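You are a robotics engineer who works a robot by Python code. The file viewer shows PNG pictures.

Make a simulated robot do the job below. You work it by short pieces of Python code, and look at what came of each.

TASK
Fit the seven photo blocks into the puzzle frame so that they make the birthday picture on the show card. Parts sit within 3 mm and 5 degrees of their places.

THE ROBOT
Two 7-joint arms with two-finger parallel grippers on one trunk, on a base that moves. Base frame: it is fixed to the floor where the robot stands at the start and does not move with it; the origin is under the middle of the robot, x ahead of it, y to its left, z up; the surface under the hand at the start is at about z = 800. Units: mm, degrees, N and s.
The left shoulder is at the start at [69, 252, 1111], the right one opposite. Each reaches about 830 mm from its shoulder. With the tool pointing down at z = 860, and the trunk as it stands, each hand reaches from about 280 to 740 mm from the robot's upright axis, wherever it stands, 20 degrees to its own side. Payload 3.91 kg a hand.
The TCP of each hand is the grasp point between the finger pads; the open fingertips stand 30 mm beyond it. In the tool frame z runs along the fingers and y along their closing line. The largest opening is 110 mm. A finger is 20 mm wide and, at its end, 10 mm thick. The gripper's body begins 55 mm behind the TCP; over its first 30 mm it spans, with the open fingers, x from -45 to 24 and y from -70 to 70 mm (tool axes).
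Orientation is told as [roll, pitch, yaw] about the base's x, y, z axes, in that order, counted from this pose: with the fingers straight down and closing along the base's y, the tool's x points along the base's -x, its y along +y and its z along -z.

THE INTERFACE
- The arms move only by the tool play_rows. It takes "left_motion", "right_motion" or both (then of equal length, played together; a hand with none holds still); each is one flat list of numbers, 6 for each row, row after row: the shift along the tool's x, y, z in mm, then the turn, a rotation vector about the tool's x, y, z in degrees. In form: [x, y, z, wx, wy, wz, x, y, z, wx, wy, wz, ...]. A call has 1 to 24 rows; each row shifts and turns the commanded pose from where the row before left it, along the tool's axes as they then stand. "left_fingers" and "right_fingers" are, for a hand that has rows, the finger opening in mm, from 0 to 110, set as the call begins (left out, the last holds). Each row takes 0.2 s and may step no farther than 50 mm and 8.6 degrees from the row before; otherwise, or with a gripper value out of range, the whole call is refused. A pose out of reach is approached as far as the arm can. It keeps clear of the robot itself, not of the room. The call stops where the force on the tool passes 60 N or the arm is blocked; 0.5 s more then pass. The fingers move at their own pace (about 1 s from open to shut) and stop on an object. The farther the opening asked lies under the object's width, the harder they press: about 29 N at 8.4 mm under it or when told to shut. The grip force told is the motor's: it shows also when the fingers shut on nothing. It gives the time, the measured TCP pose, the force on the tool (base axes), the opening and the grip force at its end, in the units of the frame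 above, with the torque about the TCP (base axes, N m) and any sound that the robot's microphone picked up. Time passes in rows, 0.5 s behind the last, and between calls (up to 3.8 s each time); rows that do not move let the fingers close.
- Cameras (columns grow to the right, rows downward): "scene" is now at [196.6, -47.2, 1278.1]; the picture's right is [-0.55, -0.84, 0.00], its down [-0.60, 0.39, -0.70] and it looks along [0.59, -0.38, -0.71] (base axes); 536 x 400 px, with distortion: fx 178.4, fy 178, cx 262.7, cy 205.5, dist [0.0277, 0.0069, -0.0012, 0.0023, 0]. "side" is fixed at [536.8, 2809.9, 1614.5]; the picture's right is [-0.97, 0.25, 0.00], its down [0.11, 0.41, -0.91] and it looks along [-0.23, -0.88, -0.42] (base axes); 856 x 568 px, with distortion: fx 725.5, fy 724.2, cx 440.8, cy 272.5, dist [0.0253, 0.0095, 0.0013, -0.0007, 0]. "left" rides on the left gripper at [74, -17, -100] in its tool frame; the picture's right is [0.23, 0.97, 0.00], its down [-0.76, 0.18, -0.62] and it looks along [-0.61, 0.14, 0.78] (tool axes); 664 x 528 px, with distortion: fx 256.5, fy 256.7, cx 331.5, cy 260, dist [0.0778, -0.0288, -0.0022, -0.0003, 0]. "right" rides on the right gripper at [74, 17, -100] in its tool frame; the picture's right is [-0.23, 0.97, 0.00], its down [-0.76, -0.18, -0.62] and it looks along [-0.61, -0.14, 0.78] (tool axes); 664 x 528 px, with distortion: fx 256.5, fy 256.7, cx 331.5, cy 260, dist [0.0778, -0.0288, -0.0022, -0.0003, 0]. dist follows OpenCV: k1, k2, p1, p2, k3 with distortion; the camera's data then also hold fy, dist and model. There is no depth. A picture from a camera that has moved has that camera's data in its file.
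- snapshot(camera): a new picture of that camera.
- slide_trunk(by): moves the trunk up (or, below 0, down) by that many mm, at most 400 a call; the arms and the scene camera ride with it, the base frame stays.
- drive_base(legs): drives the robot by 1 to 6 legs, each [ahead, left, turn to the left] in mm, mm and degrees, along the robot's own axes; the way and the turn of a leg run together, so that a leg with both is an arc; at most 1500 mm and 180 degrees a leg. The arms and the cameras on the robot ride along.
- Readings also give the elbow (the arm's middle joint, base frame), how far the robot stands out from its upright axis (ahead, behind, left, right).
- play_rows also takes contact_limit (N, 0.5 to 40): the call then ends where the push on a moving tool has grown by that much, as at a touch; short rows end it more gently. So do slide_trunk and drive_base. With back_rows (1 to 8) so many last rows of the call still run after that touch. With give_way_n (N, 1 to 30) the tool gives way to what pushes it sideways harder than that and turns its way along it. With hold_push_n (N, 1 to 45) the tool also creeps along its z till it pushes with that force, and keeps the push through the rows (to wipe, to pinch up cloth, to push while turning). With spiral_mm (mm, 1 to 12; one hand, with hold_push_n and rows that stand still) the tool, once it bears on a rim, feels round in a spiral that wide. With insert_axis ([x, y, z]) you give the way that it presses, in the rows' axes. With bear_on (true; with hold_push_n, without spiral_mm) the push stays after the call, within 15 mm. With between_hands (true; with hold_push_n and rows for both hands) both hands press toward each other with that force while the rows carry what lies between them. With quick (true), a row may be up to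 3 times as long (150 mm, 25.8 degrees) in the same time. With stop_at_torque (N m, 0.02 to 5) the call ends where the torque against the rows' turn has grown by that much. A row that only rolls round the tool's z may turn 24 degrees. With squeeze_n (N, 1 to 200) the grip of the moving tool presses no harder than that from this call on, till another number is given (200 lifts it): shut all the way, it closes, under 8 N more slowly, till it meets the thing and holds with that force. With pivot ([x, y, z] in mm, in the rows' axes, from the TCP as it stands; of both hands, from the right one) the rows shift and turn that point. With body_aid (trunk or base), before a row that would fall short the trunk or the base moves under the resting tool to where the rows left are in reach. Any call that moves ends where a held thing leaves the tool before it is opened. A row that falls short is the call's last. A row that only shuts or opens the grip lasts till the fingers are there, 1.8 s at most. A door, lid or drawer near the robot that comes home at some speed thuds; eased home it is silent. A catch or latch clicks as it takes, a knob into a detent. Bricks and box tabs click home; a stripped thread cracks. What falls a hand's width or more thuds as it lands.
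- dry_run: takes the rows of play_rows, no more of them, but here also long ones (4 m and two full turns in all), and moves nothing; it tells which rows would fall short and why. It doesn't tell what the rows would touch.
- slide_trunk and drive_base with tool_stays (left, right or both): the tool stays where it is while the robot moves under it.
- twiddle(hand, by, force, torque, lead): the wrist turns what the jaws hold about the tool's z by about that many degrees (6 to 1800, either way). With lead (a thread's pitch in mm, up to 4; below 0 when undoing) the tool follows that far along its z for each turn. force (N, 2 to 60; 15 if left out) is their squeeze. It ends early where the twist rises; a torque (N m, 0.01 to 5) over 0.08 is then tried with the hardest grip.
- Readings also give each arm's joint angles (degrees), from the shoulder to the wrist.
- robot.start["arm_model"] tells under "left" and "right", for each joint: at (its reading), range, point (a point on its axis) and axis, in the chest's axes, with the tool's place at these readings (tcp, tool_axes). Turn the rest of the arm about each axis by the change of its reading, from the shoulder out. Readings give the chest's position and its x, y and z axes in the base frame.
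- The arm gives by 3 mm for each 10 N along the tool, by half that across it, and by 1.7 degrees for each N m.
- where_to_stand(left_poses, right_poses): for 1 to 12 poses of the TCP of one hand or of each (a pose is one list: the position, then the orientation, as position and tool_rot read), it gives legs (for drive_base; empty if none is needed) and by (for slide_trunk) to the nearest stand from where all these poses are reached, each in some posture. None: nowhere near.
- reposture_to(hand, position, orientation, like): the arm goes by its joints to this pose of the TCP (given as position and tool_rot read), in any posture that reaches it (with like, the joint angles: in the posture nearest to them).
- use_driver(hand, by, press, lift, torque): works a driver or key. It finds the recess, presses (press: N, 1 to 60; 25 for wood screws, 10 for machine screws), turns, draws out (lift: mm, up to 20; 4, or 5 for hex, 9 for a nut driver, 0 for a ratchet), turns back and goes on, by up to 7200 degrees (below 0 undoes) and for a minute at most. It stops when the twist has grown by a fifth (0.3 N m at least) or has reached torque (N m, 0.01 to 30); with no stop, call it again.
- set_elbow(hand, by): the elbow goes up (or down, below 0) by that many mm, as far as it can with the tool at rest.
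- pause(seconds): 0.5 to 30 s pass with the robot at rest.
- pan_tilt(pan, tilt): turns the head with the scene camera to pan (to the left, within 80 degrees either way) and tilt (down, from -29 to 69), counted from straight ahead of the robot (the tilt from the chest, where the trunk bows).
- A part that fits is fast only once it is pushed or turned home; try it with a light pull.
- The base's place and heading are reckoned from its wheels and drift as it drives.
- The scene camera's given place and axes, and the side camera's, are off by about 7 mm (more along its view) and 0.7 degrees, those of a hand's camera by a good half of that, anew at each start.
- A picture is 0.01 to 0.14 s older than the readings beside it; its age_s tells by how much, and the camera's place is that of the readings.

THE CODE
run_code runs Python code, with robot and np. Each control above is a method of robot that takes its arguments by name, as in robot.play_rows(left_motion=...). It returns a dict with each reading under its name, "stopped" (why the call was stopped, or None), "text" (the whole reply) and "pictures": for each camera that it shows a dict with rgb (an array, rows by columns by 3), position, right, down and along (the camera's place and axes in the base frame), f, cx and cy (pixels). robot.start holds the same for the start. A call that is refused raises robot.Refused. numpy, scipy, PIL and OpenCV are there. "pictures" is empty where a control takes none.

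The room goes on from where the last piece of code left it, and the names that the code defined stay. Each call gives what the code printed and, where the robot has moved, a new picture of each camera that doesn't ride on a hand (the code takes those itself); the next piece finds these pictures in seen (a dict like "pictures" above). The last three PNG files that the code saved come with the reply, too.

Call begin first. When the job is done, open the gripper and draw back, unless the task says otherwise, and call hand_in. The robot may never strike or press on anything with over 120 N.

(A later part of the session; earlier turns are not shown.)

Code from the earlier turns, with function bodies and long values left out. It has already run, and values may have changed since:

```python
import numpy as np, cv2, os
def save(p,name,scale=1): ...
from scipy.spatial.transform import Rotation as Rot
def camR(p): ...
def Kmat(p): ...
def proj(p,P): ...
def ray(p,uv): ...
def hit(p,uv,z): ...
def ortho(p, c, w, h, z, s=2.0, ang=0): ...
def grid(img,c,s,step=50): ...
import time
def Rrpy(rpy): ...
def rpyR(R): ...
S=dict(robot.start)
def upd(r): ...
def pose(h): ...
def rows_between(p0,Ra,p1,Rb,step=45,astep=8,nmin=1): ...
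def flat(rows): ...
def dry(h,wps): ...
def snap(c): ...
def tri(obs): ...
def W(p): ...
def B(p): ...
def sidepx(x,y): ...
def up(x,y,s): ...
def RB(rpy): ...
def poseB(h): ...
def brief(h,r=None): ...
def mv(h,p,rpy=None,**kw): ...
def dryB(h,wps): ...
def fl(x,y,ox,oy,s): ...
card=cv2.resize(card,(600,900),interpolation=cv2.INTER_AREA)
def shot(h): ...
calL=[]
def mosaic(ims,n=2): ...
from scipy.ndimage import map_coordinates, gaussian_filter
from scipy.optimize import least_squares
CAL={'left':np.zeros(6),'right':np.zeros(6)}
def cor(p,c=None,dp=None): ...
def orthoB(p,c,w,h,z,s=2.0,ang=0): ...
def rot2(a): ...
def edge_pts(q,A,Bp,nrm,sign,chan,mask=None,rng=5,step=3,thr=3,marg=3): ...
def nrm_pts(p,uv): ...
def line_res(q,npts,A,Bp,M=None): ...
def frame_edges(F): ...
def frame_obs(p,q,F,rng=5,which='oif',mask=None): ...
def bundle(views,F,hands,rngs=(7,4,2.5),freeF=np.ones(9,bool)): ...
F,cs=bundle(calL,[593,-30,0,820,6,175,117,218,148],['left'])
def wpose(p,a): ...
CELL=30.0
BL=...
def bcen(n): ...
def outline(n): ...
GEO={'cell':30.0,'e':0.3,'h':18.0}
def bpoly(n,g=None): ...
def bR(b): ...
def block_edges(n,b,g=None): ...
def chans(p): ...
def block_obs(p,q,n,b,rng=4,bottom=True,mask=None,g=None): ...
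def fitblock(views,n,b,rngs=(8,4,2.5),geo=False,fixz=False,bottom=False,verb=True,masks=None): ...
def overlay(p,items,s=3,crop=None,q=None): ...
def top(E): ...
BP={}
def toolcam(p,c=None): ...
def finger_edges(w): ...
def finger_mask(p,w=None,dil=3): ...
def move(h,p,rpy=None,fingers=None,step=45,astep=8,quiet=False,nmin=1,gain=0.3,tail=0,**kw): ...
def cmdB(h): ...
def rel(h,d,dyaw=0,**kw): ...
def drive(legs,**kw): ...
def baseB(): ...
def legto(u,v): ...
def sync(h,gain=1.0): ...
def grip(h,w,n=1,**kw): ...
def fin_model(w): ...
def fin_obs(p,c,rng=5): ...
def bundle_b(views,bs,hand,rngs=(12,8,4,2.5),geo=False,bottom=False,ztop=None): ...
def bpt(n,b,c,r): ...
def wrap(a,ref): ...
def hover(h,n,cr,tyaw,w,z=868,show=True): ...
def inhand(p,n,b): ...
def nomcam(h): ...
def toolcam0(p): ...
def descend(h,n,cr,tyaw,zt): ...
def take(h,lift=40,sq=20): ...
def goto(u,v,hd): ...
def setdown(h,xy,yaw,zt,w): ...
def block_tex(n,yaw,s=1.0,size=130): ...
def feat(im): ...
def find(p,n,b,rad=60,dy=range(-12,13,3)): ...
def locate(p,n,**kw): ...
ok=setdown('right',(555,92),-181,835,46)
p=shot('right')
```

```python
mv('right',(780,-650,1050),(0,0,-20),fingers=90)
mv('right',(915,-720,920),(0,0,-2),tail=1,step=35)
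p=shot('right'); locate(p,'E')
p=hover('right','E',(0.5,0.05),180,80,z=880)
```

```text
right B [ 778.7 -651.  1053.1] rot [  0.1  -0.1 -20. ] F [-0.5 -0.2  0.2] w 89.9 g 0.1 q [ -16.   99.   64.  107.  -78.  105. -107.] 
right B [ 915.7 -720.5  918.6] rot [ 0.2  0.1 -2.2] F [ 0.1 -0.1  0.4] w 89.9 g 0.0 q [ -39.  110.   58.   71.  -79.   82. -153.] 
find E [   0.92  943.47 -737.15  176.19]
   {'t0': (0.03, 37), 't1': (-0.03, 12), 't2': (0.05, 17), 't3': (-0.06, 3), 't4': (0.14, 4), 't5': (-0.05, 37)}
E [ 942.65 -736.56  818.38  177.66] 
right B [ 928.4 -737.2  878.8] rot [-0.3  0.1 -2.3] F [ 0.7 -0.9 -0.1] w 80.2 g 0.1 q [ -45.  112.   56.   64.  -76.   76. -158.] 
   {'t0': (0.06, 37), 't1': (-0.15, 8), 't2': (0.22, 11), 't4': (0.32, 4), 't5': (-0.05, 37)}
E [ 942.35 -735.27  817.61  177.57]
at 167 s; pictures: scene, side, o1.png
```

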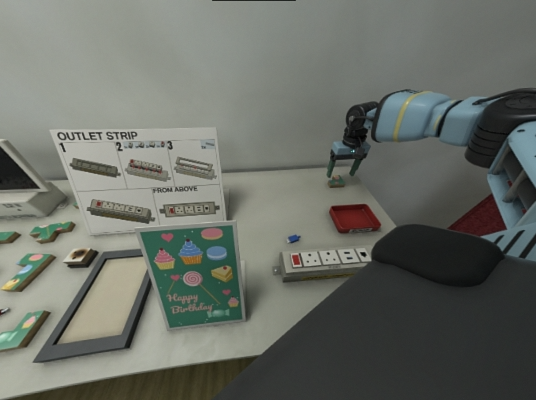

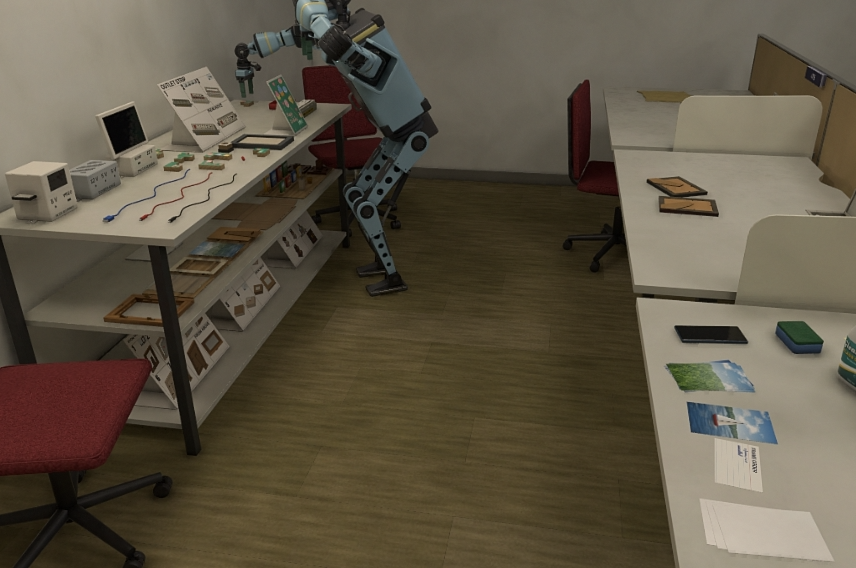

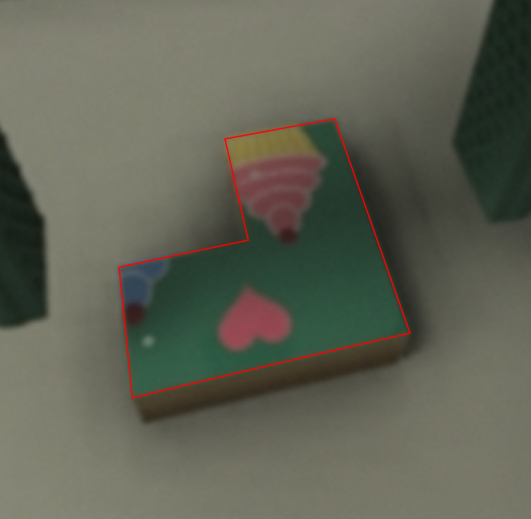

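```python
ok=descend('right','E',(0.5,0.05),180,835)
if ok:
    p=take('right')
    if 56<S['right_width']<61:
        mv('right',(860,-680,1000),(0,0,-25),step=30)
        mv('right',(640,-540,1160),(0,0,-63),step=30)
        print(B(S['right_elbow']))
        r=goto(100,540,0); brief('right')
        mv('right',(520,280,1000),(0,0,-135),step=30,astep=7)
        mv('right',(550,295,920),(0,0,-180),step=30,astep=7,tail=1)
        print(B(S['right_elbow']))
        p=shot('right')
        save(grid(orthoB(p,(540,290),420,300,800,2.5),(540,290),2.5,50),'o1.png')
```

```text
every row is in reach
right B [ 929.  -735.1  835.1] rot [-0.2  0.  -2.3] F [-1.  -0.  -0.2] w 80.2 g 0.0 q [ -52.  114.   58.   62.  -75.   71. -158.] 
   {'t0': (0.03, 37), 't1': (-0.05, 8), 't4': (0.61, 4), 't5': (-0.01, 15)}
E [ 942.44 -736.73  819.55  177.73] 
grip point in tool [-0.6 -0.6 17.3]
right B [ 929.  -735.1  835. ] rot [ 0.2  0.  -2.1] F [ 0.4 -0.2  0.1] w 58.7 g 18.3 q [ -52.  113.   58.   62.  -75.   71. -159.] 
right B [ 929.1 -733.6  876.4] rot [ 0.2  0.  -2.1] F [-0.4 -0.2 -1.2] w 58.6 g 17.8 q [ -47.  112.   58.   64.  -76.   76. -158.] 
right B [ 860.5 -680.2 1000.7] rot [  0.    0.3 -24.9] F [-0.1  0.5 -1. ] w 58.6 g 18.1 q [ -24.  105.   58.   88.  -81.   95. -117.] 
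right B [ 640.5 -540.7 1160.3] rot [ -0.1   0.1 -63. ] F [-0.2  0.5 -0.8] w 58.6 g 18.0 q [ -6. 114.  73. 121. -53. 107. -32.] 
[ 591.17631261 -823.54624485 1241.2       ]
base B [ 193.9 -416.9] hd 0.2 stop None out [397.0, 299.0, 570.0, 615.0] trunk [-376.0, 138.0]
base B [108.4 542.8] hd -0.3 stop None out [397.0, 299.0, 569.0, 616.0] trunk [-376.0, 138.0]
right B [ 448.6  227.2 1159. ] rot [ -0.1   0.  -90.1] F [0.2 0.8 0.2] w 58.6 g 18.4 q [ -6. 114.  73. 121. -53. 107. -32.] 
right B [ 521.2  282.2 1002. ] rot [  -0.2    0.  -134.9] F [ 0.8 -0.6 -0.7] w 58.6 g 18.1 q [-21. 125.  58. 124. -71.  80.  15.] 
right B [549.8 297.  919.7] rot [  0.   -0.2 180. ] F [-0.7  0.8 -0.6] w 58.6 g 18.3 q [-29. 132.  51. 120. -78.  68.  62.] 
[ 390.94151355   57.91746696 1219.1       ]
at 191 s; pictures: scene, side, r.png, o1.png
```

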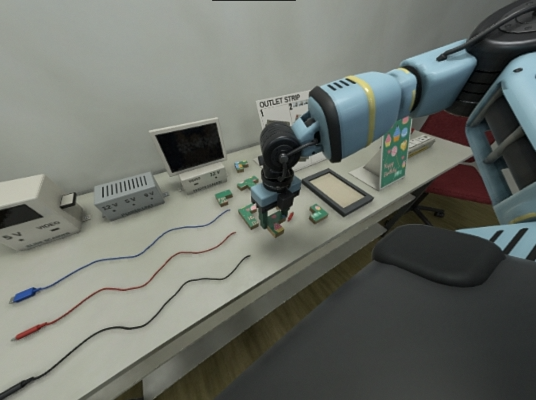

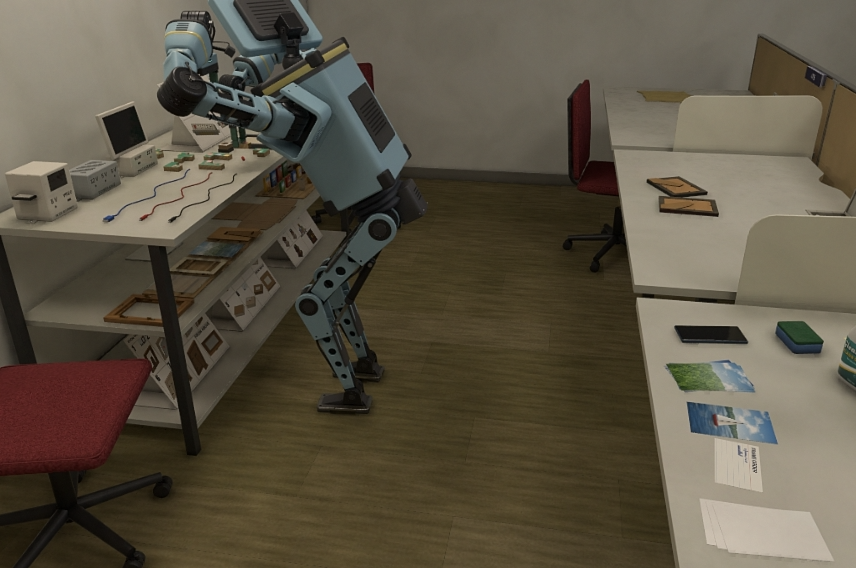

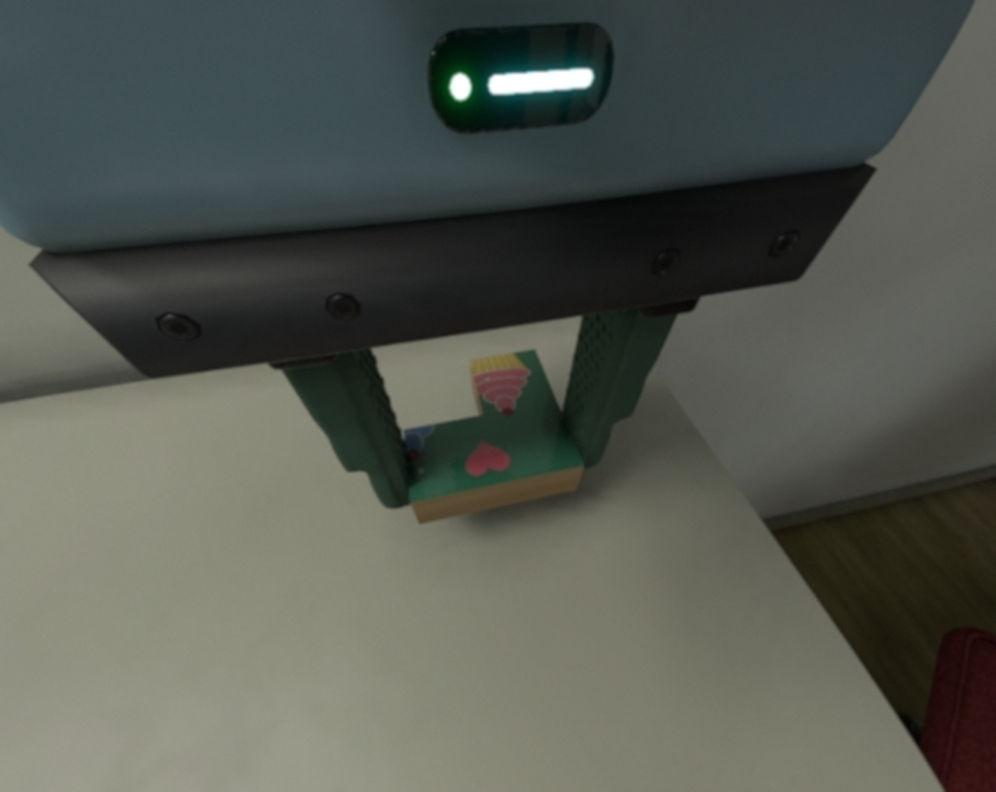

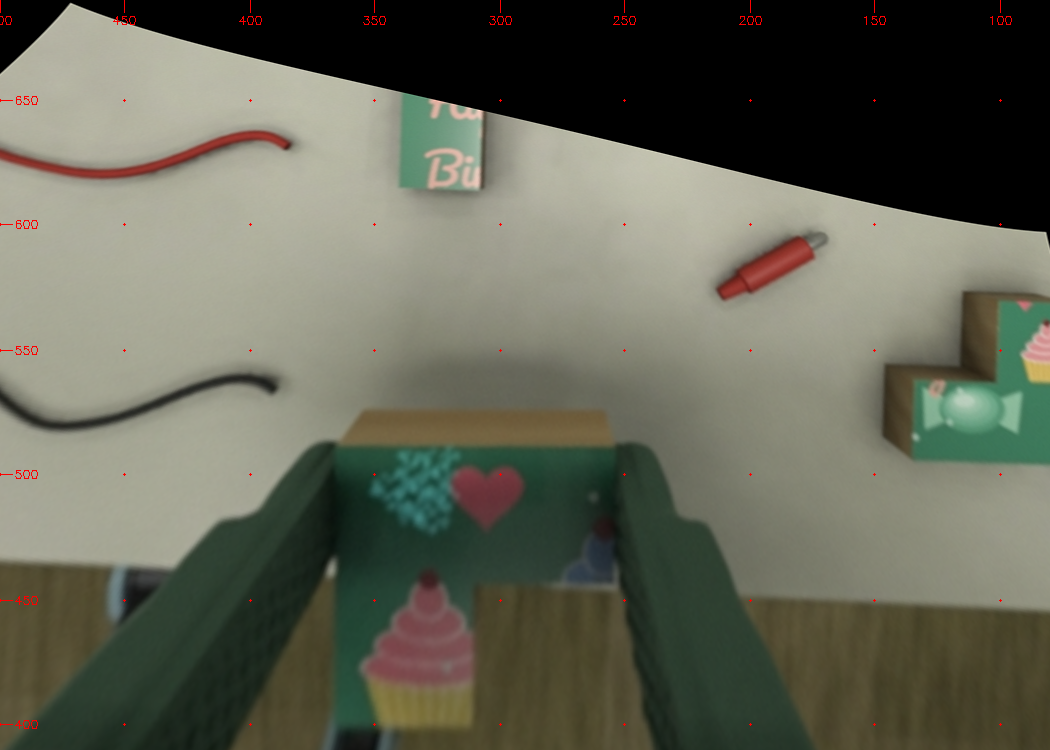

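```python
ok=setdown('right',(565,295),-181,835,76)
p=shot('right'); save(p['rgb'][::-1,::-1].copy(),'r.png',1.2)
if ok:
    mv('right',(450,200,1170),(0,0,-90),step=40)
    mv('right',(370,130,1180),(0,0,-40),step=40)
    print(B(S['right_elbow']))
    r=goto(200,-10,0); brief('right'); brief('left')
    r=upd(robot.pan_tilt(pan=5,tilt=40))
```

```text
every row is in reach
right B [566.8 294.4 842.9] rot [ -0.2   0.  179. ] F [-0.3  0.6 -0.1] w 58.6 g 18.4 q [-40. 135.  48. 115. -87.  60.  64.] 
right B [565.4 295.9 836.2] rot [ -0.2   0.1 179. ] F [ 0.1 -0.1  0.3] w 58.6 g 17.8 q [-41. 136.  48. 114. -87.  59.  64.] STOP stopped in row 13 (right hand): the force on the tool changed by as much as was asked; the commanded pose now lies on the row's line, as far along as the tool got
right B [564.1 295.4 878.4] rot [ -0.2   0.  179. ] F [0.6 0.3 0.5] w 75.4 g 0.0 q [-35. 134.  49. 116. -82.  63.  62.] 
right B [ 448.4  200.6 1171.7] rot [  0.   -0.4 -90. ] F [-0.2 -0.5  0.2] w 75.4 g 0.0 q [ -1. 112.  69. 118. -54. 111. -38.] 
right B [ 370.6  129.5 1179.9] rot [  0.2   0.1 -40.2] F [0.  0.  0.3] w 75.4 g 0.1 q [  58.  107.   14.  123.  -50.  115. -100.] 
[ 144.92568197  -23.59314957 1219.5       ]
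base B [201.8   6. ] hd -1.0 stop None out [392.0, 298.0, 570.0, 645.0] trunk [-379.0, 136.0]
right B [ 455.4 -406.2 1179.2] rot [  0.2   0.1 -40.6] F [0.3 0.3 0.1] w 75.4 g 0.0 q [  58.  107.   14.  123.  -50.  115. -100.] 
left B [ 521.1  231.6 1182.8] rot [-0.1 -0.3 -1. ] F [ 0.6 -0.3 -0.7] w 110.1 g 0.0 q [150.  53. -73. 123. -49. 112. -99.]
at 211 s; pictures: scene, side, r.png
```

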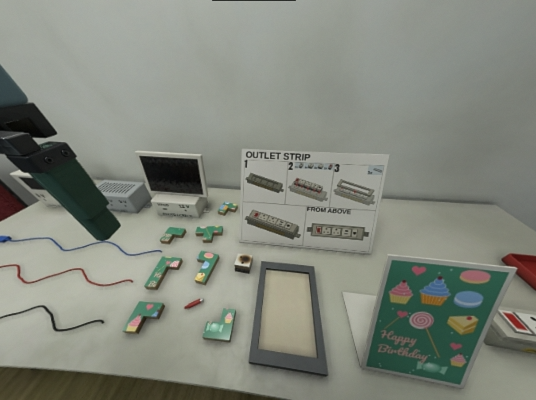

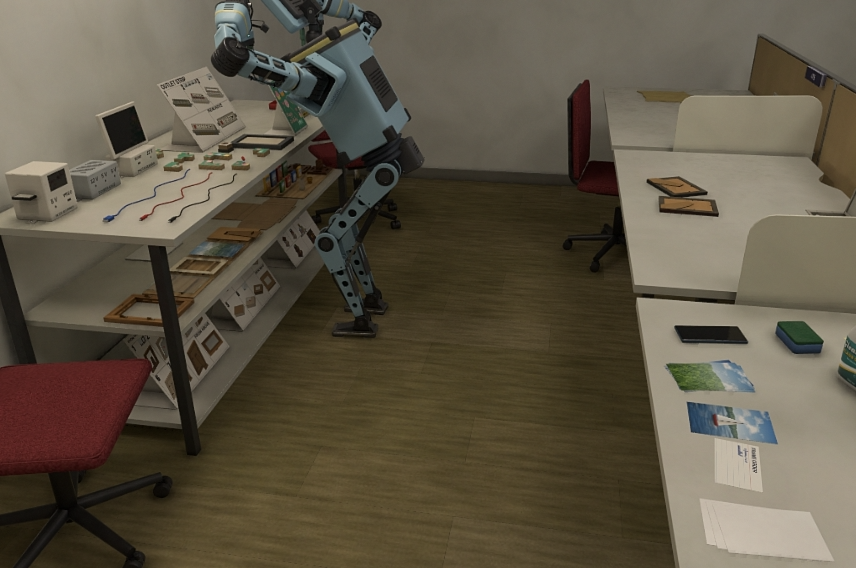

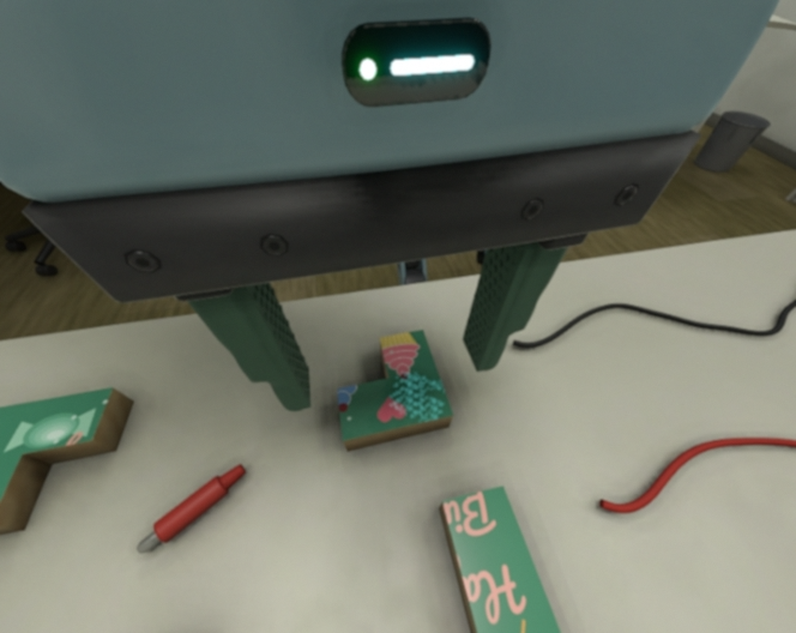

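```python
sc_work=seen['scene']; sd_work=seen['side']
mv('left',(600,200,1020),(0,0,0))
mv('left',(600,230,960),(0,0,0),tail=2); s0=shot('left')
poses=[((560,60,940),(0,0,0)),((570,30,900),(0,0,0)),((590,40,920),(0,0,-50)),((580,30,920),(0,0,50)),((580,40,930),(0,0,90)),((590,30,930),(0,0,150)),((570,40,940),(0,-20,20))]
r=dryB('left',poses); cal2=[]
if 'every row is in reach' in r['text']:
    for p_,a_ in poses:
        r=mv('left',p_,a_,tail=2,step=35,astep=7)
        if r['stopped']: break
        cal2.append(shot('left'))
save(mosaic([c['rgb'][:360] for c in [s0]+cal2]),'m.png')
save(grid(orthoB(s0,(660,200),500,400,818,2),(660,200),2,50),'o1.png')
```

```text
left B [ 599.6  201.5 1022.2] rot [ 0.1  0.1 -0.1] F [-0.2  0.1  0.1] w 110.1 g 0.0 q [ 131.   50.  -85.  125.  -75.   97. -103.] 
left B [599.7 230.4 958.5] rot [ 0.   0.  -0.1] F [-0.2  1.4  0.9] w 110.1 g 0.1 q [ 126.   56.  -90.  128.  -84.   92. -107.] 
every row is in reach
left B [560.1  58.8 937.1] rot [ 0.1  0.1 -0. ] F [-0.6 -0.5 -0.2] w 110.1 g 0.1 q [122.  24. -90. 124. -87.  89. -80.] 
left B [570.4  30.9 900.2] rot [ 0.2  0.1 -0.1] F [0.1 0.1 0.3] w 110.1 g 0.1 q [118.  19. -94. 119. -92.  86. -80.] 
left B [589.8  40.8 920.6] rot [  0.   0. -50.] F [ 0.7  1.  -0.1] w 110.1 g 0.0 q [ 120.   22.  -93.  117.  -90.   87. -134.] 
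left B [580.5  31.1 919.5] rot [-0.   0.1 50.1] F [ 0.5 -0.1  0.2] w 110.1 g 0.1 q [121.  20. -93. 117. -89.  87. -31.] 
left B [580.3  41.2 928.5] rot [ 0.1  0.  90.1] F [ 0.  -0.5 -0.2] w 110.1 g 0.1 q [121.  21. -93. 118. -88.  87.   8.] 
left B [590.7  28.5 929.7] rot [  0.3  -0.1 150. ] F [ 0.7 -0.3 -0.2] w 110.1 g 0.1 q [122.  20. -94. 115. -88.  86.  66.] 
left B [570.5  39.8 940.1] rot [ -0.2 -20.2  19.9] F [ 0.5 -0.1  0. ] w 110.1 g 0.1 q [ 130.   14.  -99.  127. -100.   92.  -47.]
at 230 s; pictures: scene, side, m.png, o1.png
```

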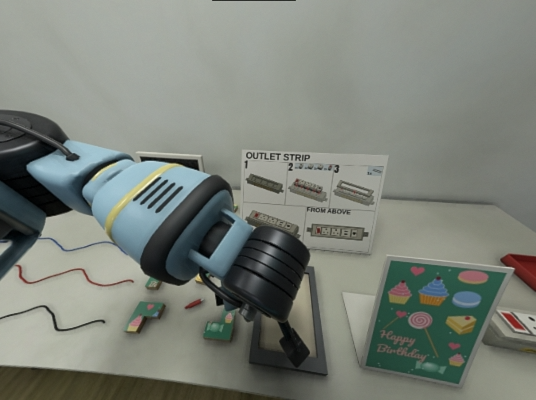

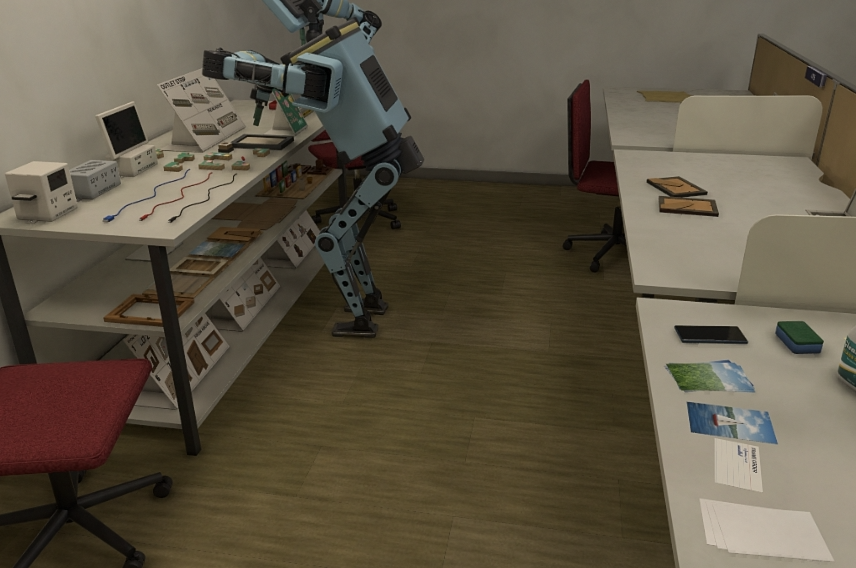

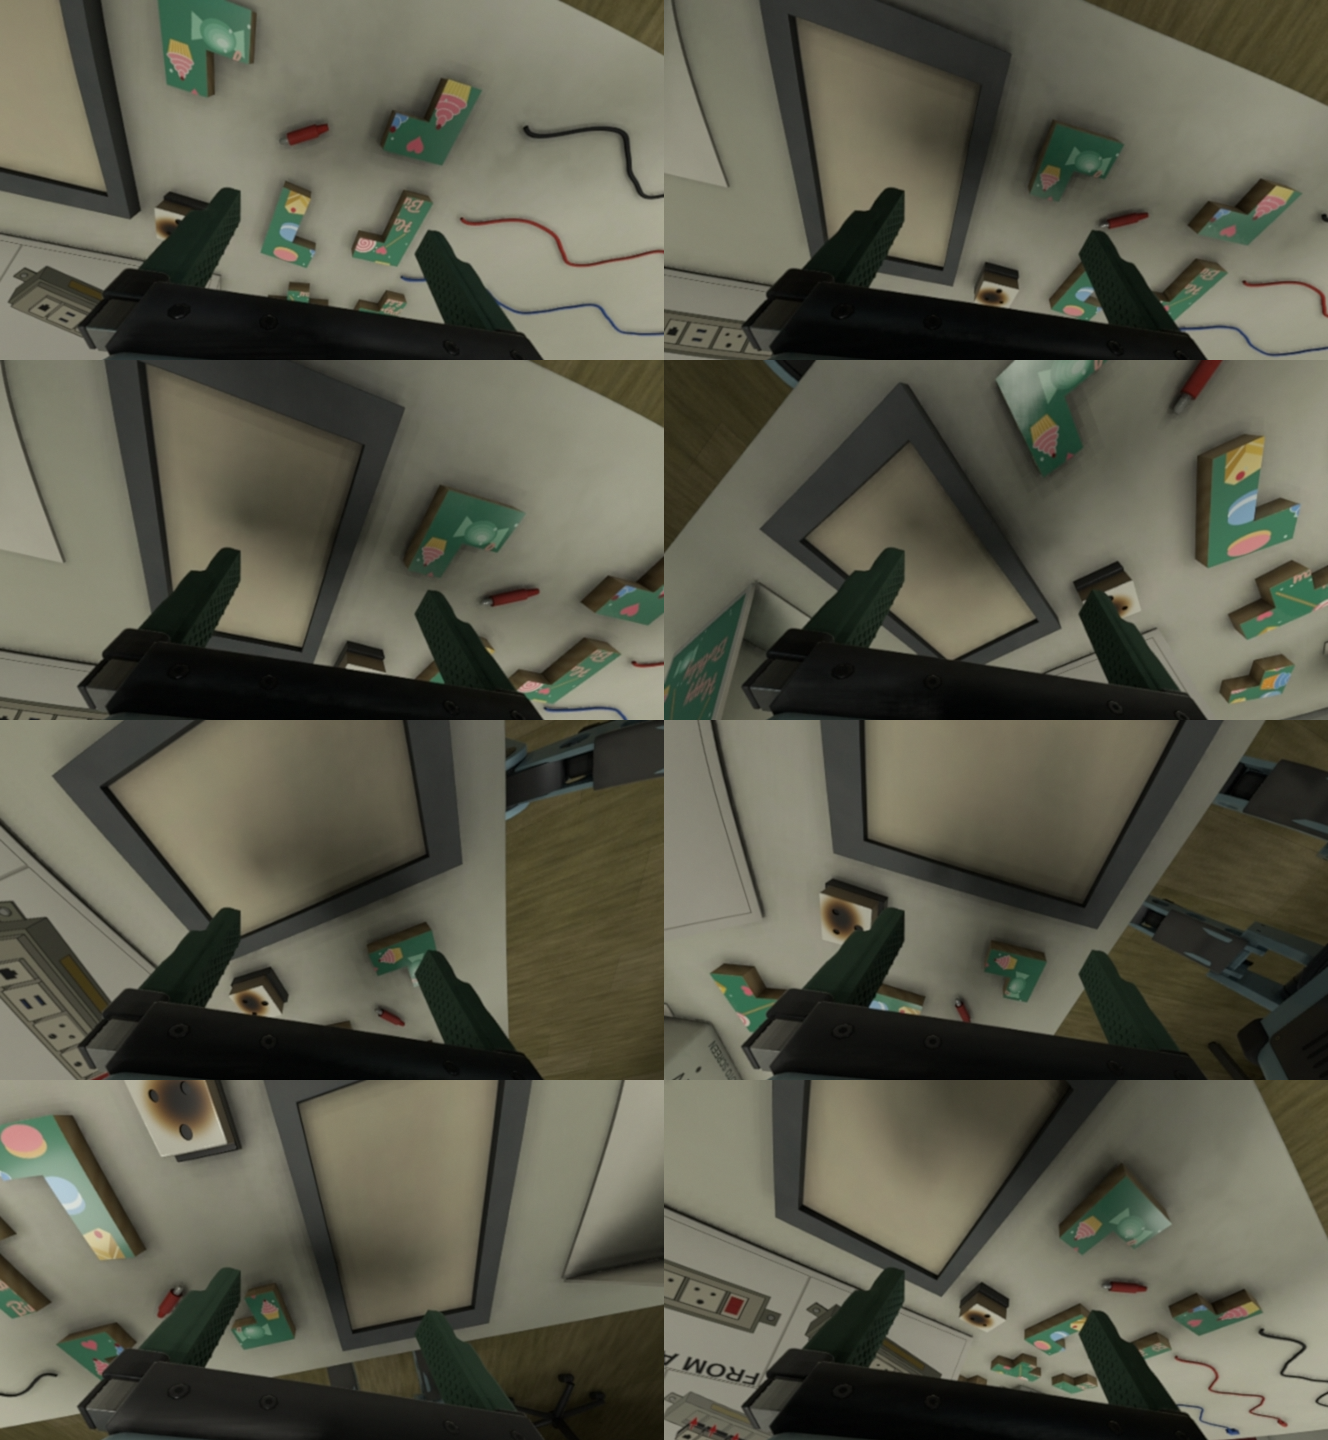

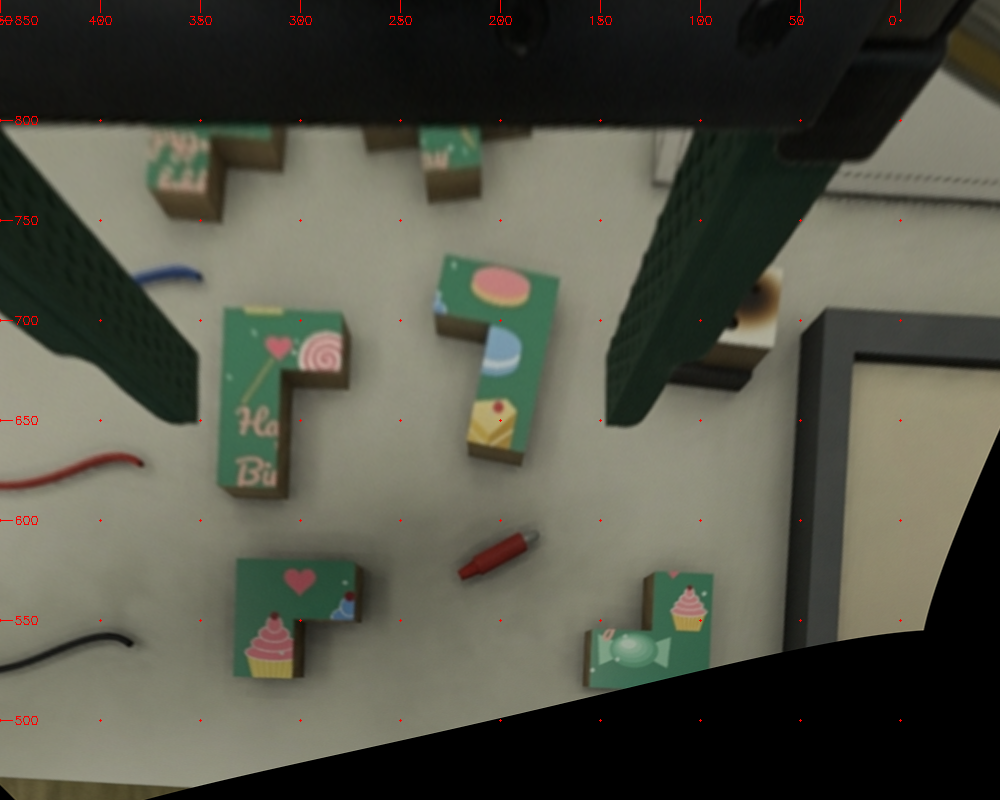

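```python
BP['G']=np.array([544,124,818,-1.5]); BP['E']=np.array([550,302,818,-1.]); BP['F']=np.array([660,309,818,-2.]); BP['A']=np.array([681,207,818,-11.])
for n in 'GEFA': locate(s0,n,rad=20,dy=range(-4,5,2))
F0=F.copy(); F1=F.copy(); F1[:3]=[591,-32,-3]
F1,_=bundle(cal2,F1,[],rngs=(8,4),freeF=np.array([1,1,1,1,0,0,0,0,0],bool))
def joint(groups,names,rngs=(4,2.5)):
    # groups: list of (views,F,use_blocks)
    views=[(p,gi) for gi,g_ in enumerate(groups) for p in g_[0]]; Fs=[g_[1].copy() for g_ in groups]; ng=len(groups)
    X=np.array([BP[n] for n in names]); c=CAL['left'].copy(); dps=np.zeros((len(views),6)); g=dict(GEO)
    masks=[finger_mask(p,dil=5) for p,_ in views]
    for rng in rngs:
        fo=[frame_obs(p,cor(p,c,dp),Fs[gi],rng,mask=m) for (p,gi),dp,m in zip(views,dps,masks)]
        bo=[[block_obs(p,cor(p,c,dp),n,b,rng,False,m,g) for n,b in zip(names,X)] if groups[gi][2] else [] for (p,gi),dp,m in zip(views,dps,masks)]
        def un(x):
            F2=[np.r_[x[4*i:4*i+4],x[4*ng:4*ng+5]] for i in range(ng)]; k=4*ng+5
            X2=x[k:k+X.size].reshape(-1,4); k+=X.size; g2=dict(g); g2['e']=x[k+6]
            return F2,X2,x[k:k+6],g2,x[k+7:].reshape(-1,6)
        def res(x):
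            F2,X2,c2,g2,d2=un(x); Ef=[frame_edges(f) for f in F2]; Es=[block_edges(n,b,g2) for n,b in zip(names,X2)]; r=[]
            for (p,gi),dp,f_,ob in zip(views,d2,fo,bo):
                q=cor(p,c2,dp); M=np.array([q['right'],q['down'],q['along']])
                for k,pts in f_: r.append(line_res(q,pts,*Ef[gi][k][:2],M)/0.2/np.sqrt(max(1,len(pts)/5)))
                for E,o in zip(Es,ob):
                    for k,pts in o: r.append(line_res(q,pts,*E[k][:2],M)/0.25/np.sqrt(max(1,len(pts)/5)))
                r.append(dp/[.6,.6,.6,.1,.1,.1])
            r.append(c2/[4,4,4,.4,.4,.4]); r.append((X2[:,2]-X2[:,2].mean())/0.05); r.append([(X2[:,2].mean()-817.8)/0.5])
            r.append([(F2[0][3]-F2[-1][3])/0.5])
            return np.concatenate(r)
        x0=np.r_[np.concatenate([f[:4] for f in Fs]),Fs[0][4:],X.ravel(),c,g['e'],dps.ravel()]
        sol=least_squares(res,x0,loss='soft_l1',x_scale='jac',max_nfev=15)
        Fs,X,c,g,dps=un(sol.x)
    sd=np.sqrt(np.diag(np.linalg.inv(sol.jac.T@sol.jac))); sF,sX,sc_,sg,_=un(sd)
    print(dps.round(2)); print([f.round(2) for f in Fs],sF[0].round(2)); print(dict(zip(names,X.round(2)))); print(c.round(2),sc_.round(2),g,sg['e'])
    for (p,gi),dp,f_ in zip(views,dps,fo):
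        q=cor(p,c,dp); E=frame_edges(Fs[gi]); print({k:round(float(np.median(line_res(q,pts,*E[k][:2]))),2) for k,pts in f_})
    return Fs,dict(zip(names,X)),c
t0=time.time()
Fs,bs,cL=joint([([s0]+cal2,F1,True),(calL,F0,False)],'GEFA'); print(time.time()-t0)
```

```text
find G [  0.74 545.   124.    -1.5 ]
   {'t0': (-0.06, 13), 't1': (0.1, 17), 't2': (-0.02, 14), 't3': (0.03, 29), 't4': (-0.06, 5), 't5': (-0.04, 17)}
G [544.74 123.93 817.06  -2.69] 
find E [  1.05 550.   303.    -1.  ]
   {'t0': (0.07, 37), 't1': (-0.11, 13), 't2': (0.13, 17), 't3': (-0.21, 5), 't4': (0.12, 5), 't5': (-0.05, 37)}
E [550.58 303.16 817.23  -1.62] 
find F [  0.7 660.  310.   -2. ]
   {'t0': (0.16, 37), 't1': (-0.09, 6), 't2': (0.2, 5), 't3': (-0.0, 30), 't4': (0.09, 9), 't5': (-0.02, 57)}
F [661.36 310.9  816.21  -2.42] 
find A [  0.87 683.   208.   -11.  ]
   {'t0': (-0.01, 24), 't1': (0.03, 57), 't2': (-0.46, 4), 't3': (-0.03, 21), 't4': (0.01, 17), 't5': (0.13, 17)}
A [685.07 207.57 815.65 -11.77] 
[ 0.96  0.47  0.06 -0.14 -0.06 -0.03] {'o0': -0.05, 'f0': -0.07, 'o1': 0.04, 'f1': 0.14, 'o2': -2.65, 'i2': 0.41, 'o3': 0.06, 'i3': 0.17}
[ 0.03 -0.13  0.12 -0.08 -0.04 -0.01] {'f0': -0.01, 'o1': -0.05, 'f1': 0.09, 'o2': -0.09, 'i2': 0.09, 'o3': 0.07}
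[-0.93 -0.3   0.25  0.01  0.01 -0.02] {'o0': 0.03, 'f0': 0.07, 'o1': -0.07, 'f1': -0.05, 'o2': 0.04, 'i3': -0.27}
[ 0.49 -0.24 -0.44 -0.05 -0.08 -0.02] {'o0': -0.15, 'f0': 0.08, 'o1': -0.02, 'f1': 0.11, 'o2': -0.13, 'f2': 0.1, 'o3': 0.05, 'f3': 0.0}
[ 0.16  0.88 -0.92  0.21 -0.04  0.02] {'o0': -0.14, 'f0': 0.14, 'o2': -0.11, 'f2': 0.1, 'o3': -0.07, 'f3': 0.12}
[-0.36  0.17 -0.12  0.13  0.13 -0.03] {'o1': -0.03, 'f1': 0.01, 'o2': -0.05, 'f2': 0.09, 'o3': -0.01}
[-0.26 -0.27  1.   -0.16 -0.03 -0.04] {'o0': -0.07, 'f0': 0.02, 'o1': -0.0, 'f1': 0.08, 'o3': 0.05, 'f3': 0.01}
F [589.9  -31.74  -3.29 817.9    6.86 181.61 120.89 225.67 153.25] 
 sd [0.27 0.28 0.04 0.23]
[[-0.18  0.61  0.65  0.03  0.04 -0.06]
 [ 0.51  0.04  0.19 -0.03 -0.05  0.04]
 [ 0.16 -0.16  0.22  0.    0.02 -0.05]
 [-0.77  0.19 -0.14 -0.06  0.   -0.02]
 [ 0.44 -0.85 -0.4   0.06 -0.01  0.  ]
 [ 0.22  0.64 -0.89  0.14  0.03  0.07]
 [-0.3  -0.33 -0.27  0.09  0.12 -0.02]
 [-0.2  -0.16  0.77 -0.14 -0.02  0.  ]
 [ 0.31 -0.26  0.27 -0.01  0.06  0.08]
 [ 0.46  0.23  0.6   0.02 -0.02  0.  ]
 [-1.42  0.35  0.23  0.04 -0.01 -0.03]
 [-1.79 -0.27 -0.78 -0.07  0.02 -0.09]
 [ 0.01  0.01 -0.04 -0.08  0.07  0.06]
 [-0.2  -0.26  1.26 -0.01  0.02 -0.  ]
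 [ 0.7  -0.25 -1.19 -0.01  0.06 -0.03]
 [ 0.21  0.62 -0.52  0.04  0.01 -0.  ]]
[array([590.13, -31.72,  -3.19, 818.83,   6.87, 181.1 , 120.51, 225.14, 152.82]), array([591.05, -31.99,  -0.4 , 818.84,   6.87, 181.1 , 120.51, 225.14, 152.82])] [0.43 0.36 0.17 0.49 0.07 0.21 0.14 0.26 0.18]
{'G': array([545.09, 124.11, 817.71,  -2.56]), 'E': array([550.78, 303.59, 817.75,  -1.6 ]), 'F': array([661.24, 311.08, 817.75,  -2.47]), 'A': array([684.47, 208.06, 817.77, -11.81])}
[ 4.91 -4.7  -6.36 -0.57  0.04  0.13] [0.3  0.43 0.57 0.04 0.04 0.17] {'cell': 30.0, 'e': np.float64(0.26784898696368353), 'h': 18.0} 0.023342536752546335
{'o0': -0.04, 'f0': -0.04, 'i3': -0.1}
{'o0': -0.0, 'f0': -0.04, 'o1': 0.02, 'f1': 0.04, 'i2': -0.04, 'o3': 0.04, 'i3': 0.15}
{'f0': -0.03, 'o1': -0.03, 'f1': 0.05, 'o2': 0.03, 'i2': 0.01, 'o3': 0.11}
{'o0': 0.17, 'f0': 0.12, 'o1': -0.1, 'f1': -0.15, 'o2': 0.04, 'i3': -0.3}
{'o0': -0.09, 'f0': 0.03, 'o1': 0.01, 'f1': 0.03, 'o2': -0.11, 'f2': 0.07, 'o3': 0.01, 'f3': -0.06}
{'o0': -0.05, 'f0': 0.05, 'o2': -0.11, 'f2': 0.07, 'o3': -0.04, 'f3': 0.12}
{'o1': -0.03, 'f1': -0.02, 'o2': -0.08, 'f2': 0.01, 'o3': 0.0}
{'o0': -0.1, 'f0': -0.07, 'o1': 0.05, 'f1': 0.06, 'o3': 0.09, 'f3': -0.02}
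{'o0': -0.01, 'f0': -0.08, 'o1': -0.01, 'f1': 0.1, 'o2': 0.03, 'i2': -0.08, 'o3': 0.07, 'f3': 0.05}
{'f0': -0.02, 'o1': -0.04, 'f1': -0.01, 'o2': 0.13, 'i2': -0.16, 'o3': 0.04, 'f3': -0.1}
{'o0': 0.03, 'f0': 0.02, 'o1': 0.0, 'f1': -0.06, 'o2': 0.03, 'o3': -0.03}
{'o0': 0.03, 'f0': 0.02, 'o1': -0.06, 'o2': 0.01, 'o3': 0.04, 'f3': -0.14}
{'o0': 0.05, 'f0': 0.06, 'o1': -0.07, 'o2': 0.04, 'f2': 0.09, 'o3': -0.04, 'f3': -0.17}
{'o0': -0.02, 'f0': 0.01, 'o1': -0.01, 'o2': 0.01, 'o3': 0.04, 'f3': -0.08}
{'o0': -0.02, 'f0': -0.02, 'o1': 0.05, 'f1': -0.02, 'i2': -0.02, 'o3': 0.1, 'f3': -0.08}
{'f0': -0.02, 'o1': 0.03, 'f1': -0.01, 'o2': -0.06, 'f2': 0.04, 'o3': -0.02, 'f3': 0.01}
25.08235764503479
at 230 s; pictures: none, as the robot has not moved
```

```python
CAL['left']=cL.copy(); BP.update(bs); FR=Fs[0].copy(); ZF=FR[3]-FR[4]; ZT=ZF+18
cardg=card[...,1].astype(float)-card[...,0]; cardb=card[...,1].astype(float)-card[...,2]
cardok=cv2.erode(((cardg>28)&(cardb>8)&(card.max(2)<125)).astype(np.uint8),np.ones((9,9)))
cardok[:7]=cardok[7]; cardok[-7:]=cardok[-8]; cardok[:,:7]=cardok[:,7:8]; cardok[:,-7:]=cardok[:,-8:-7]
def edge_samples(q,P,tdir,nrm,sign,chan,mask,rng,thr):
    if len(P)==0: return np.zeros((0,2))
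    uv=proj(q,P); tg=proj(q,P+tdir)-uv; tg/=np.linalg.norm(tg,axis=1)[:,None]+1e-9
    n=np.c_[-tg[:,1],tg[:,0]]; n*=np.sign(np.sum((proj(q,P+nrm)-uv)*n,1))[:,None]
    ok=(uv[:,0]>rng+2)&(uv[:,0]<661-rng)&(uv[:,1]>rng+2)&(uv[:,1]<525-rng)
    ok[ok]&=~mask[uv[ok,1].round().astype(int),uv[ok,0].round().astype(int)]
    uv,n,tg=uv[ok],n[ok],tg[ok]
    if len(uv)==0: return np.zeros((0,2))
    s=np.arange(-rng-2,rng+2.01,0.25); prof=0
    for k in(-1,0,1):
        X=uv[:,None]+s[None,:,None]*n[:,None]+k*tg[:,None]
        prof=prof+map_coordinates(chan,[X[...,1],X[...,0]],order=1)/3
    g=gaussian_filter(np.gradient(prof,0.25,axis=1),(0,2.5))*sign
    g=g[:,8:-8]; s=s[8:-8]; i=g.argmax(1); out=[]
    for k in range(len(uv)):
        j=i[k]
        if 0<j<len(s)-1 and g[k,j]>thr:
            dlt=0.5*(g[k,j-1]-g[k,j+1])/(g[k,j-1]-2*g[k,j]+g[k,j+1]-1e-9); out.append(uv[k]+(s[j]+dlt*0.25)*n[k])
    return np.array(out).reshape(-1,2)
def sil(q,n,b,dil=2):
    m=np.zeros((528,664),np.uint8); R=bR(b)
    for c,r in BL[n]:
        c0=(np.array([2.5-r,1.5-c])-bcen(n))*CELL
        P=np.array([(c0[0]+x,c0[1]+y,z) for x in(-15,0,15) for y in(-15,0,15) for z in(0,-18)])@R.T+b[:3]
        uv=proj(q,P)
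        if uv.min()<-2000: continue
        cv2.fillConvexPoly(m,cv2.convexHull(uv.round().astype(np.int32)),1)
    return cv2.dilate(m,np.ones((2*dil+1,2*dil+1)))>0
def block_obs2(p,q,n,b,rng,mask,nbrs=(),thr=3):
    P2,N=bpoly(n); R=bR(b); gr=chans(p)[0]; obs=[]; occ={c for m in nbrs for c in BL[m]}
    for k in range(len(P2)):
        A,Bp=P2[k],P2[(k+1)%len(P2)]; L=np.linalg.norm(Bp-A); d=(Bp-A)/L
        S2=A+np.arange(1.8,L-1.7,1.2)[:,None]*d; pic=S2+bcen(n)*CELL; ok=np.ones(len(S2),bool)
        for dd in(0.8,2.0):
            x=pic-dd*N[k]; ok&=cardok[np.clip(((90-x[:,0])*5).astype(int),0,899),np.clip(((60-x[:,1])*5).astype(int),0,599)]>0
        for sh in(-2,2):
            x=pic+3*N[k]+sh*d; ok&=np.array([(int(np.floor((60-a[1])/30)),int(np.floor((90-a[0])/30))) not in occ for a in x])
        P=np.c_[S2[ok],np.zeros(ok.sum())]@R.T+b[:3]
        o=edge_samples(q,P,R@np.r_[d,0],R@np.r_[N[k],0],-1,gr,mask,rng,thr)
        if len(o)>2: obs.append(('t%d'%k,nrm_pts(p,o)))
    return obs
def f2b(n,d):
    """bench pose of block n lying in the frame with offset d=(dx,dy,dyaw) from its place"""
    return np.r_[FR[:2]+rot2(FR[2])@(bcen(n)*CELL+d[:2]),ZT,FR[2]+d[2]]
def tool_from_cam(q):
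    qt=nomcam(q['hand']); Rt=np.array([q['right'],q['down'],q['along']]).T@qt['M']
    return q['position']-Rt@qt['pos'],Rt
def held2b(q,hp):
    tp,Rt=tool_from_cam(q); R=Rt@hp[1]; e=Rot.from_matrix(R).as_euler('xyz',degrees=True)
    return np.r_[tp+Rt@hp[0],e[2],e[0],e[1]]
PL={}; HELD=None; LASTDP=np.zeros(6)
def measure(p,rngs=(5,3,2),show='o1.png',verb=True,hs=(1,1,.5,.35,.35,1),ps=0.4,upd_=True,s=3):
    global HELD,LASTDP
    names=list(PL); D0=np.array([PL[n] for n in names]).reshape(-1,3); D=D0.copy(); dp=LASTDP*[1,1,0,0,0,1]; dh=np.zeros(6); dp0=dp.copy()
    fm=finger_mask(p,dil=3)
    def hp(dh): return HELD[1]+dh[:3],Rot.from_rotvec(np.radians(dh[3:])).as_matrix()@HELD[2]
    for rng in rngs:
        q=cor(p,None,dp); mh=fm.copy(); ho=[]
        if HELD:
            bh=held2b(q,hp(dh)); mh|=sil(q,HELD[0],bh,3)
            ho=block_obs2(p,q,HELD[0],bh,rng,finger_mask(p,dil=2),nbrs=names if (bh[2]<ZT+45 and np.linalg.norm(bh[:2]-FR[:2])<130) else ())
        ma=mh.copy()
        for n,d in zip(names,D): ma|=sil(q,n,f2b(n,d),4)
        fo=frame_obs(p,q,FR,rng+1,mask=ma)
        bo=[block_obs2(p,q,n,f2b(n,d),rng,mh,nbrs=[m for m in names if m!=n]) for n,d in zip(names,D)]
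        Ef=frame_edges(FR)
        def parts(x):
            q=cor(p,None,x[:6]); M=np.array([q['right'],q['down'],q['along']]); out={}
            for k,pts in fo: out['F'+k]=line_res(q,pts,*Ef[k][:2],M)
            for n,d,o in zip(names,x[12:].reshape(-1,3),bo):
                if o:
                    E=block_edges(n,f2b(n,d))
                    for k,pts in o: out[n+'.'+k]=line_res(q,pts,*E[k][:2],M)
            if HELD:
                E=block_edges(HELD[0],held2b(q,hp(x[6:12])))
                for k,pts in ho: out['H'+k]=line_res(q,pts,*E[k][:2],M)
            return out
        def res(x):
            r=[v/0.2/np.sqrt(max(1,len(v)/5)) for v in parts(x).values()]
            r+=[(x[:6]-dp0)/[2,2,.7,.12,.12,.5],x[6:12]/hs,((x[12:].reshape(-1,3)-D0)/ps).ravel()]
            return np.concatenate(r)
        sol=least_squares(res,np.r_[dp,dh,D.ravel()],loss='soft_l1',f_scale=0.7,max_nfev=20)
        dp,dh,D=sol.x[:6],sol.x[6:12],sol.x[12:].reshape(-1,3)
    q=cor(p,None,dp); cov=np.linalg.inv(sol.jac.T@sol.jac); sd=np.sqrt(np.diag(cov))
    if verb:
        print(' res',{k:(round(float(np.median(v)),2),len(v)) for k,v in parts(sol.x).items()})
        print(' dp',dp.round(2),'dh',dh.round(2))
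        for i,n in enumerate(names): print('  placed',n,D[i].round(2),'sd',sd[12+3*i:15+3*i].round(2))
    out=None; items=[({k:v for k,v in Ef.items() if k[0] in'oi'},(255,255,0))]+[(top(block_edges(n,f2b(n,d))),(0,200,255)) for n,d in zip(names,D)]
    if HELD:
        def hoff(x):
            bh=held2b(cor(p,None,x[:6]),hp(x[6:12])); bot=bh[:3]+bR(bh)@[0,0,-18]
            return np.r_[rot2(-FR[2])@(bot[:2]-FR[:2])-bcen(HELD[0])*CELL,bot[2]-ZF,wrap(bh[3]-FR[2],0),bh[4:]]
        out=hoff(sol.x); J=np.array([(hoff(sol.x+1e-3*e)-out)/1e-3 for e in np.eye(len(sol.x))]).T
        print(' HELD',HELD[0],'dx,dy,h,yaw,roll,pitch',out.round(2),'sd',np.sqrt(np.diag(J@cov@J.T)).round(2))
        items.append((top(block_edges(HELD[0],held2b(q,hp(dh)))),(255,0,0)))
        if upd_: HELD=(HELD[0],*hp(dh))
    if upd_:
        LASTDP=dp
        for n,d in zip(names,D): PL[n]=d
    if show:
        im=overlay(p,items,s,None,q=q); save(im[(528-340)*s:,70*s:-70*s],show)
    return out
def fitblock2(p,n,b,rngs=(5,3,2),zs=1.0,verb=True):
    q=cor(p); b=np.array(b,float); m=finger_mask(p,dil=2); z0=b[2]
    for rng in rngs:
        ob=block_obs2(p,q,n,b,rng,m)
        def res(x):
            E=block_edges(n,x); return np.concatenate([line_res(q,pts,*E[k][:2])/0.2/np.sqrt(max(1,len(pts)/5)) for k,pts in ob]+[[(x[2]-z0)/zs],(x-b)/20])
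        b=least_squares(res,b,loss='soft_l1',f_scale=0.7).x
    E=block_edges(n,b)
    if verb: print(n,b.round(2),{k:(round(float(np.median(line_res(q,pts,*E[k][:2]))),2),len(pts)) for k,pts in ob})
    return b
def fitblock(views,n,b,rngs=(5,3,2),**kw): return fitblock2(views[0],n,np.r_[b[:2],817.8,b[3]],rngs)
mv('left',(570,90,920),(0,0,0),fingers=50)
p=hover('left','G',(3,3.95),0,48,z=872)
```

```text
left B [569.9  91.1 919.6] rot [-0.3  0.1 -0.1] F [-0.3 -0.1 -0.1] w 49.9 g 0.0 q [124.  30. -97. 126. -88.  84. -84.] 
left B [563.3 107.9 870.7] rot [ 0.1  0.2 -2.5] F [-0.1  0.4 -0.6] w 48.0 g 0.1 q [ 119.   33. -102.  128.  -97.   81.  -86.] 
G [544.99 123.38 817.57  -2.61] {'t0': (0.12, 13), 't1': (-0.0, 23), 't2': (-0.01, 12), 't3': (-0.01, 7), 't4': (0.02, 46), 't5': (-0.03, 20)}
at 232 s; pictures: scene, side, o1.png
```

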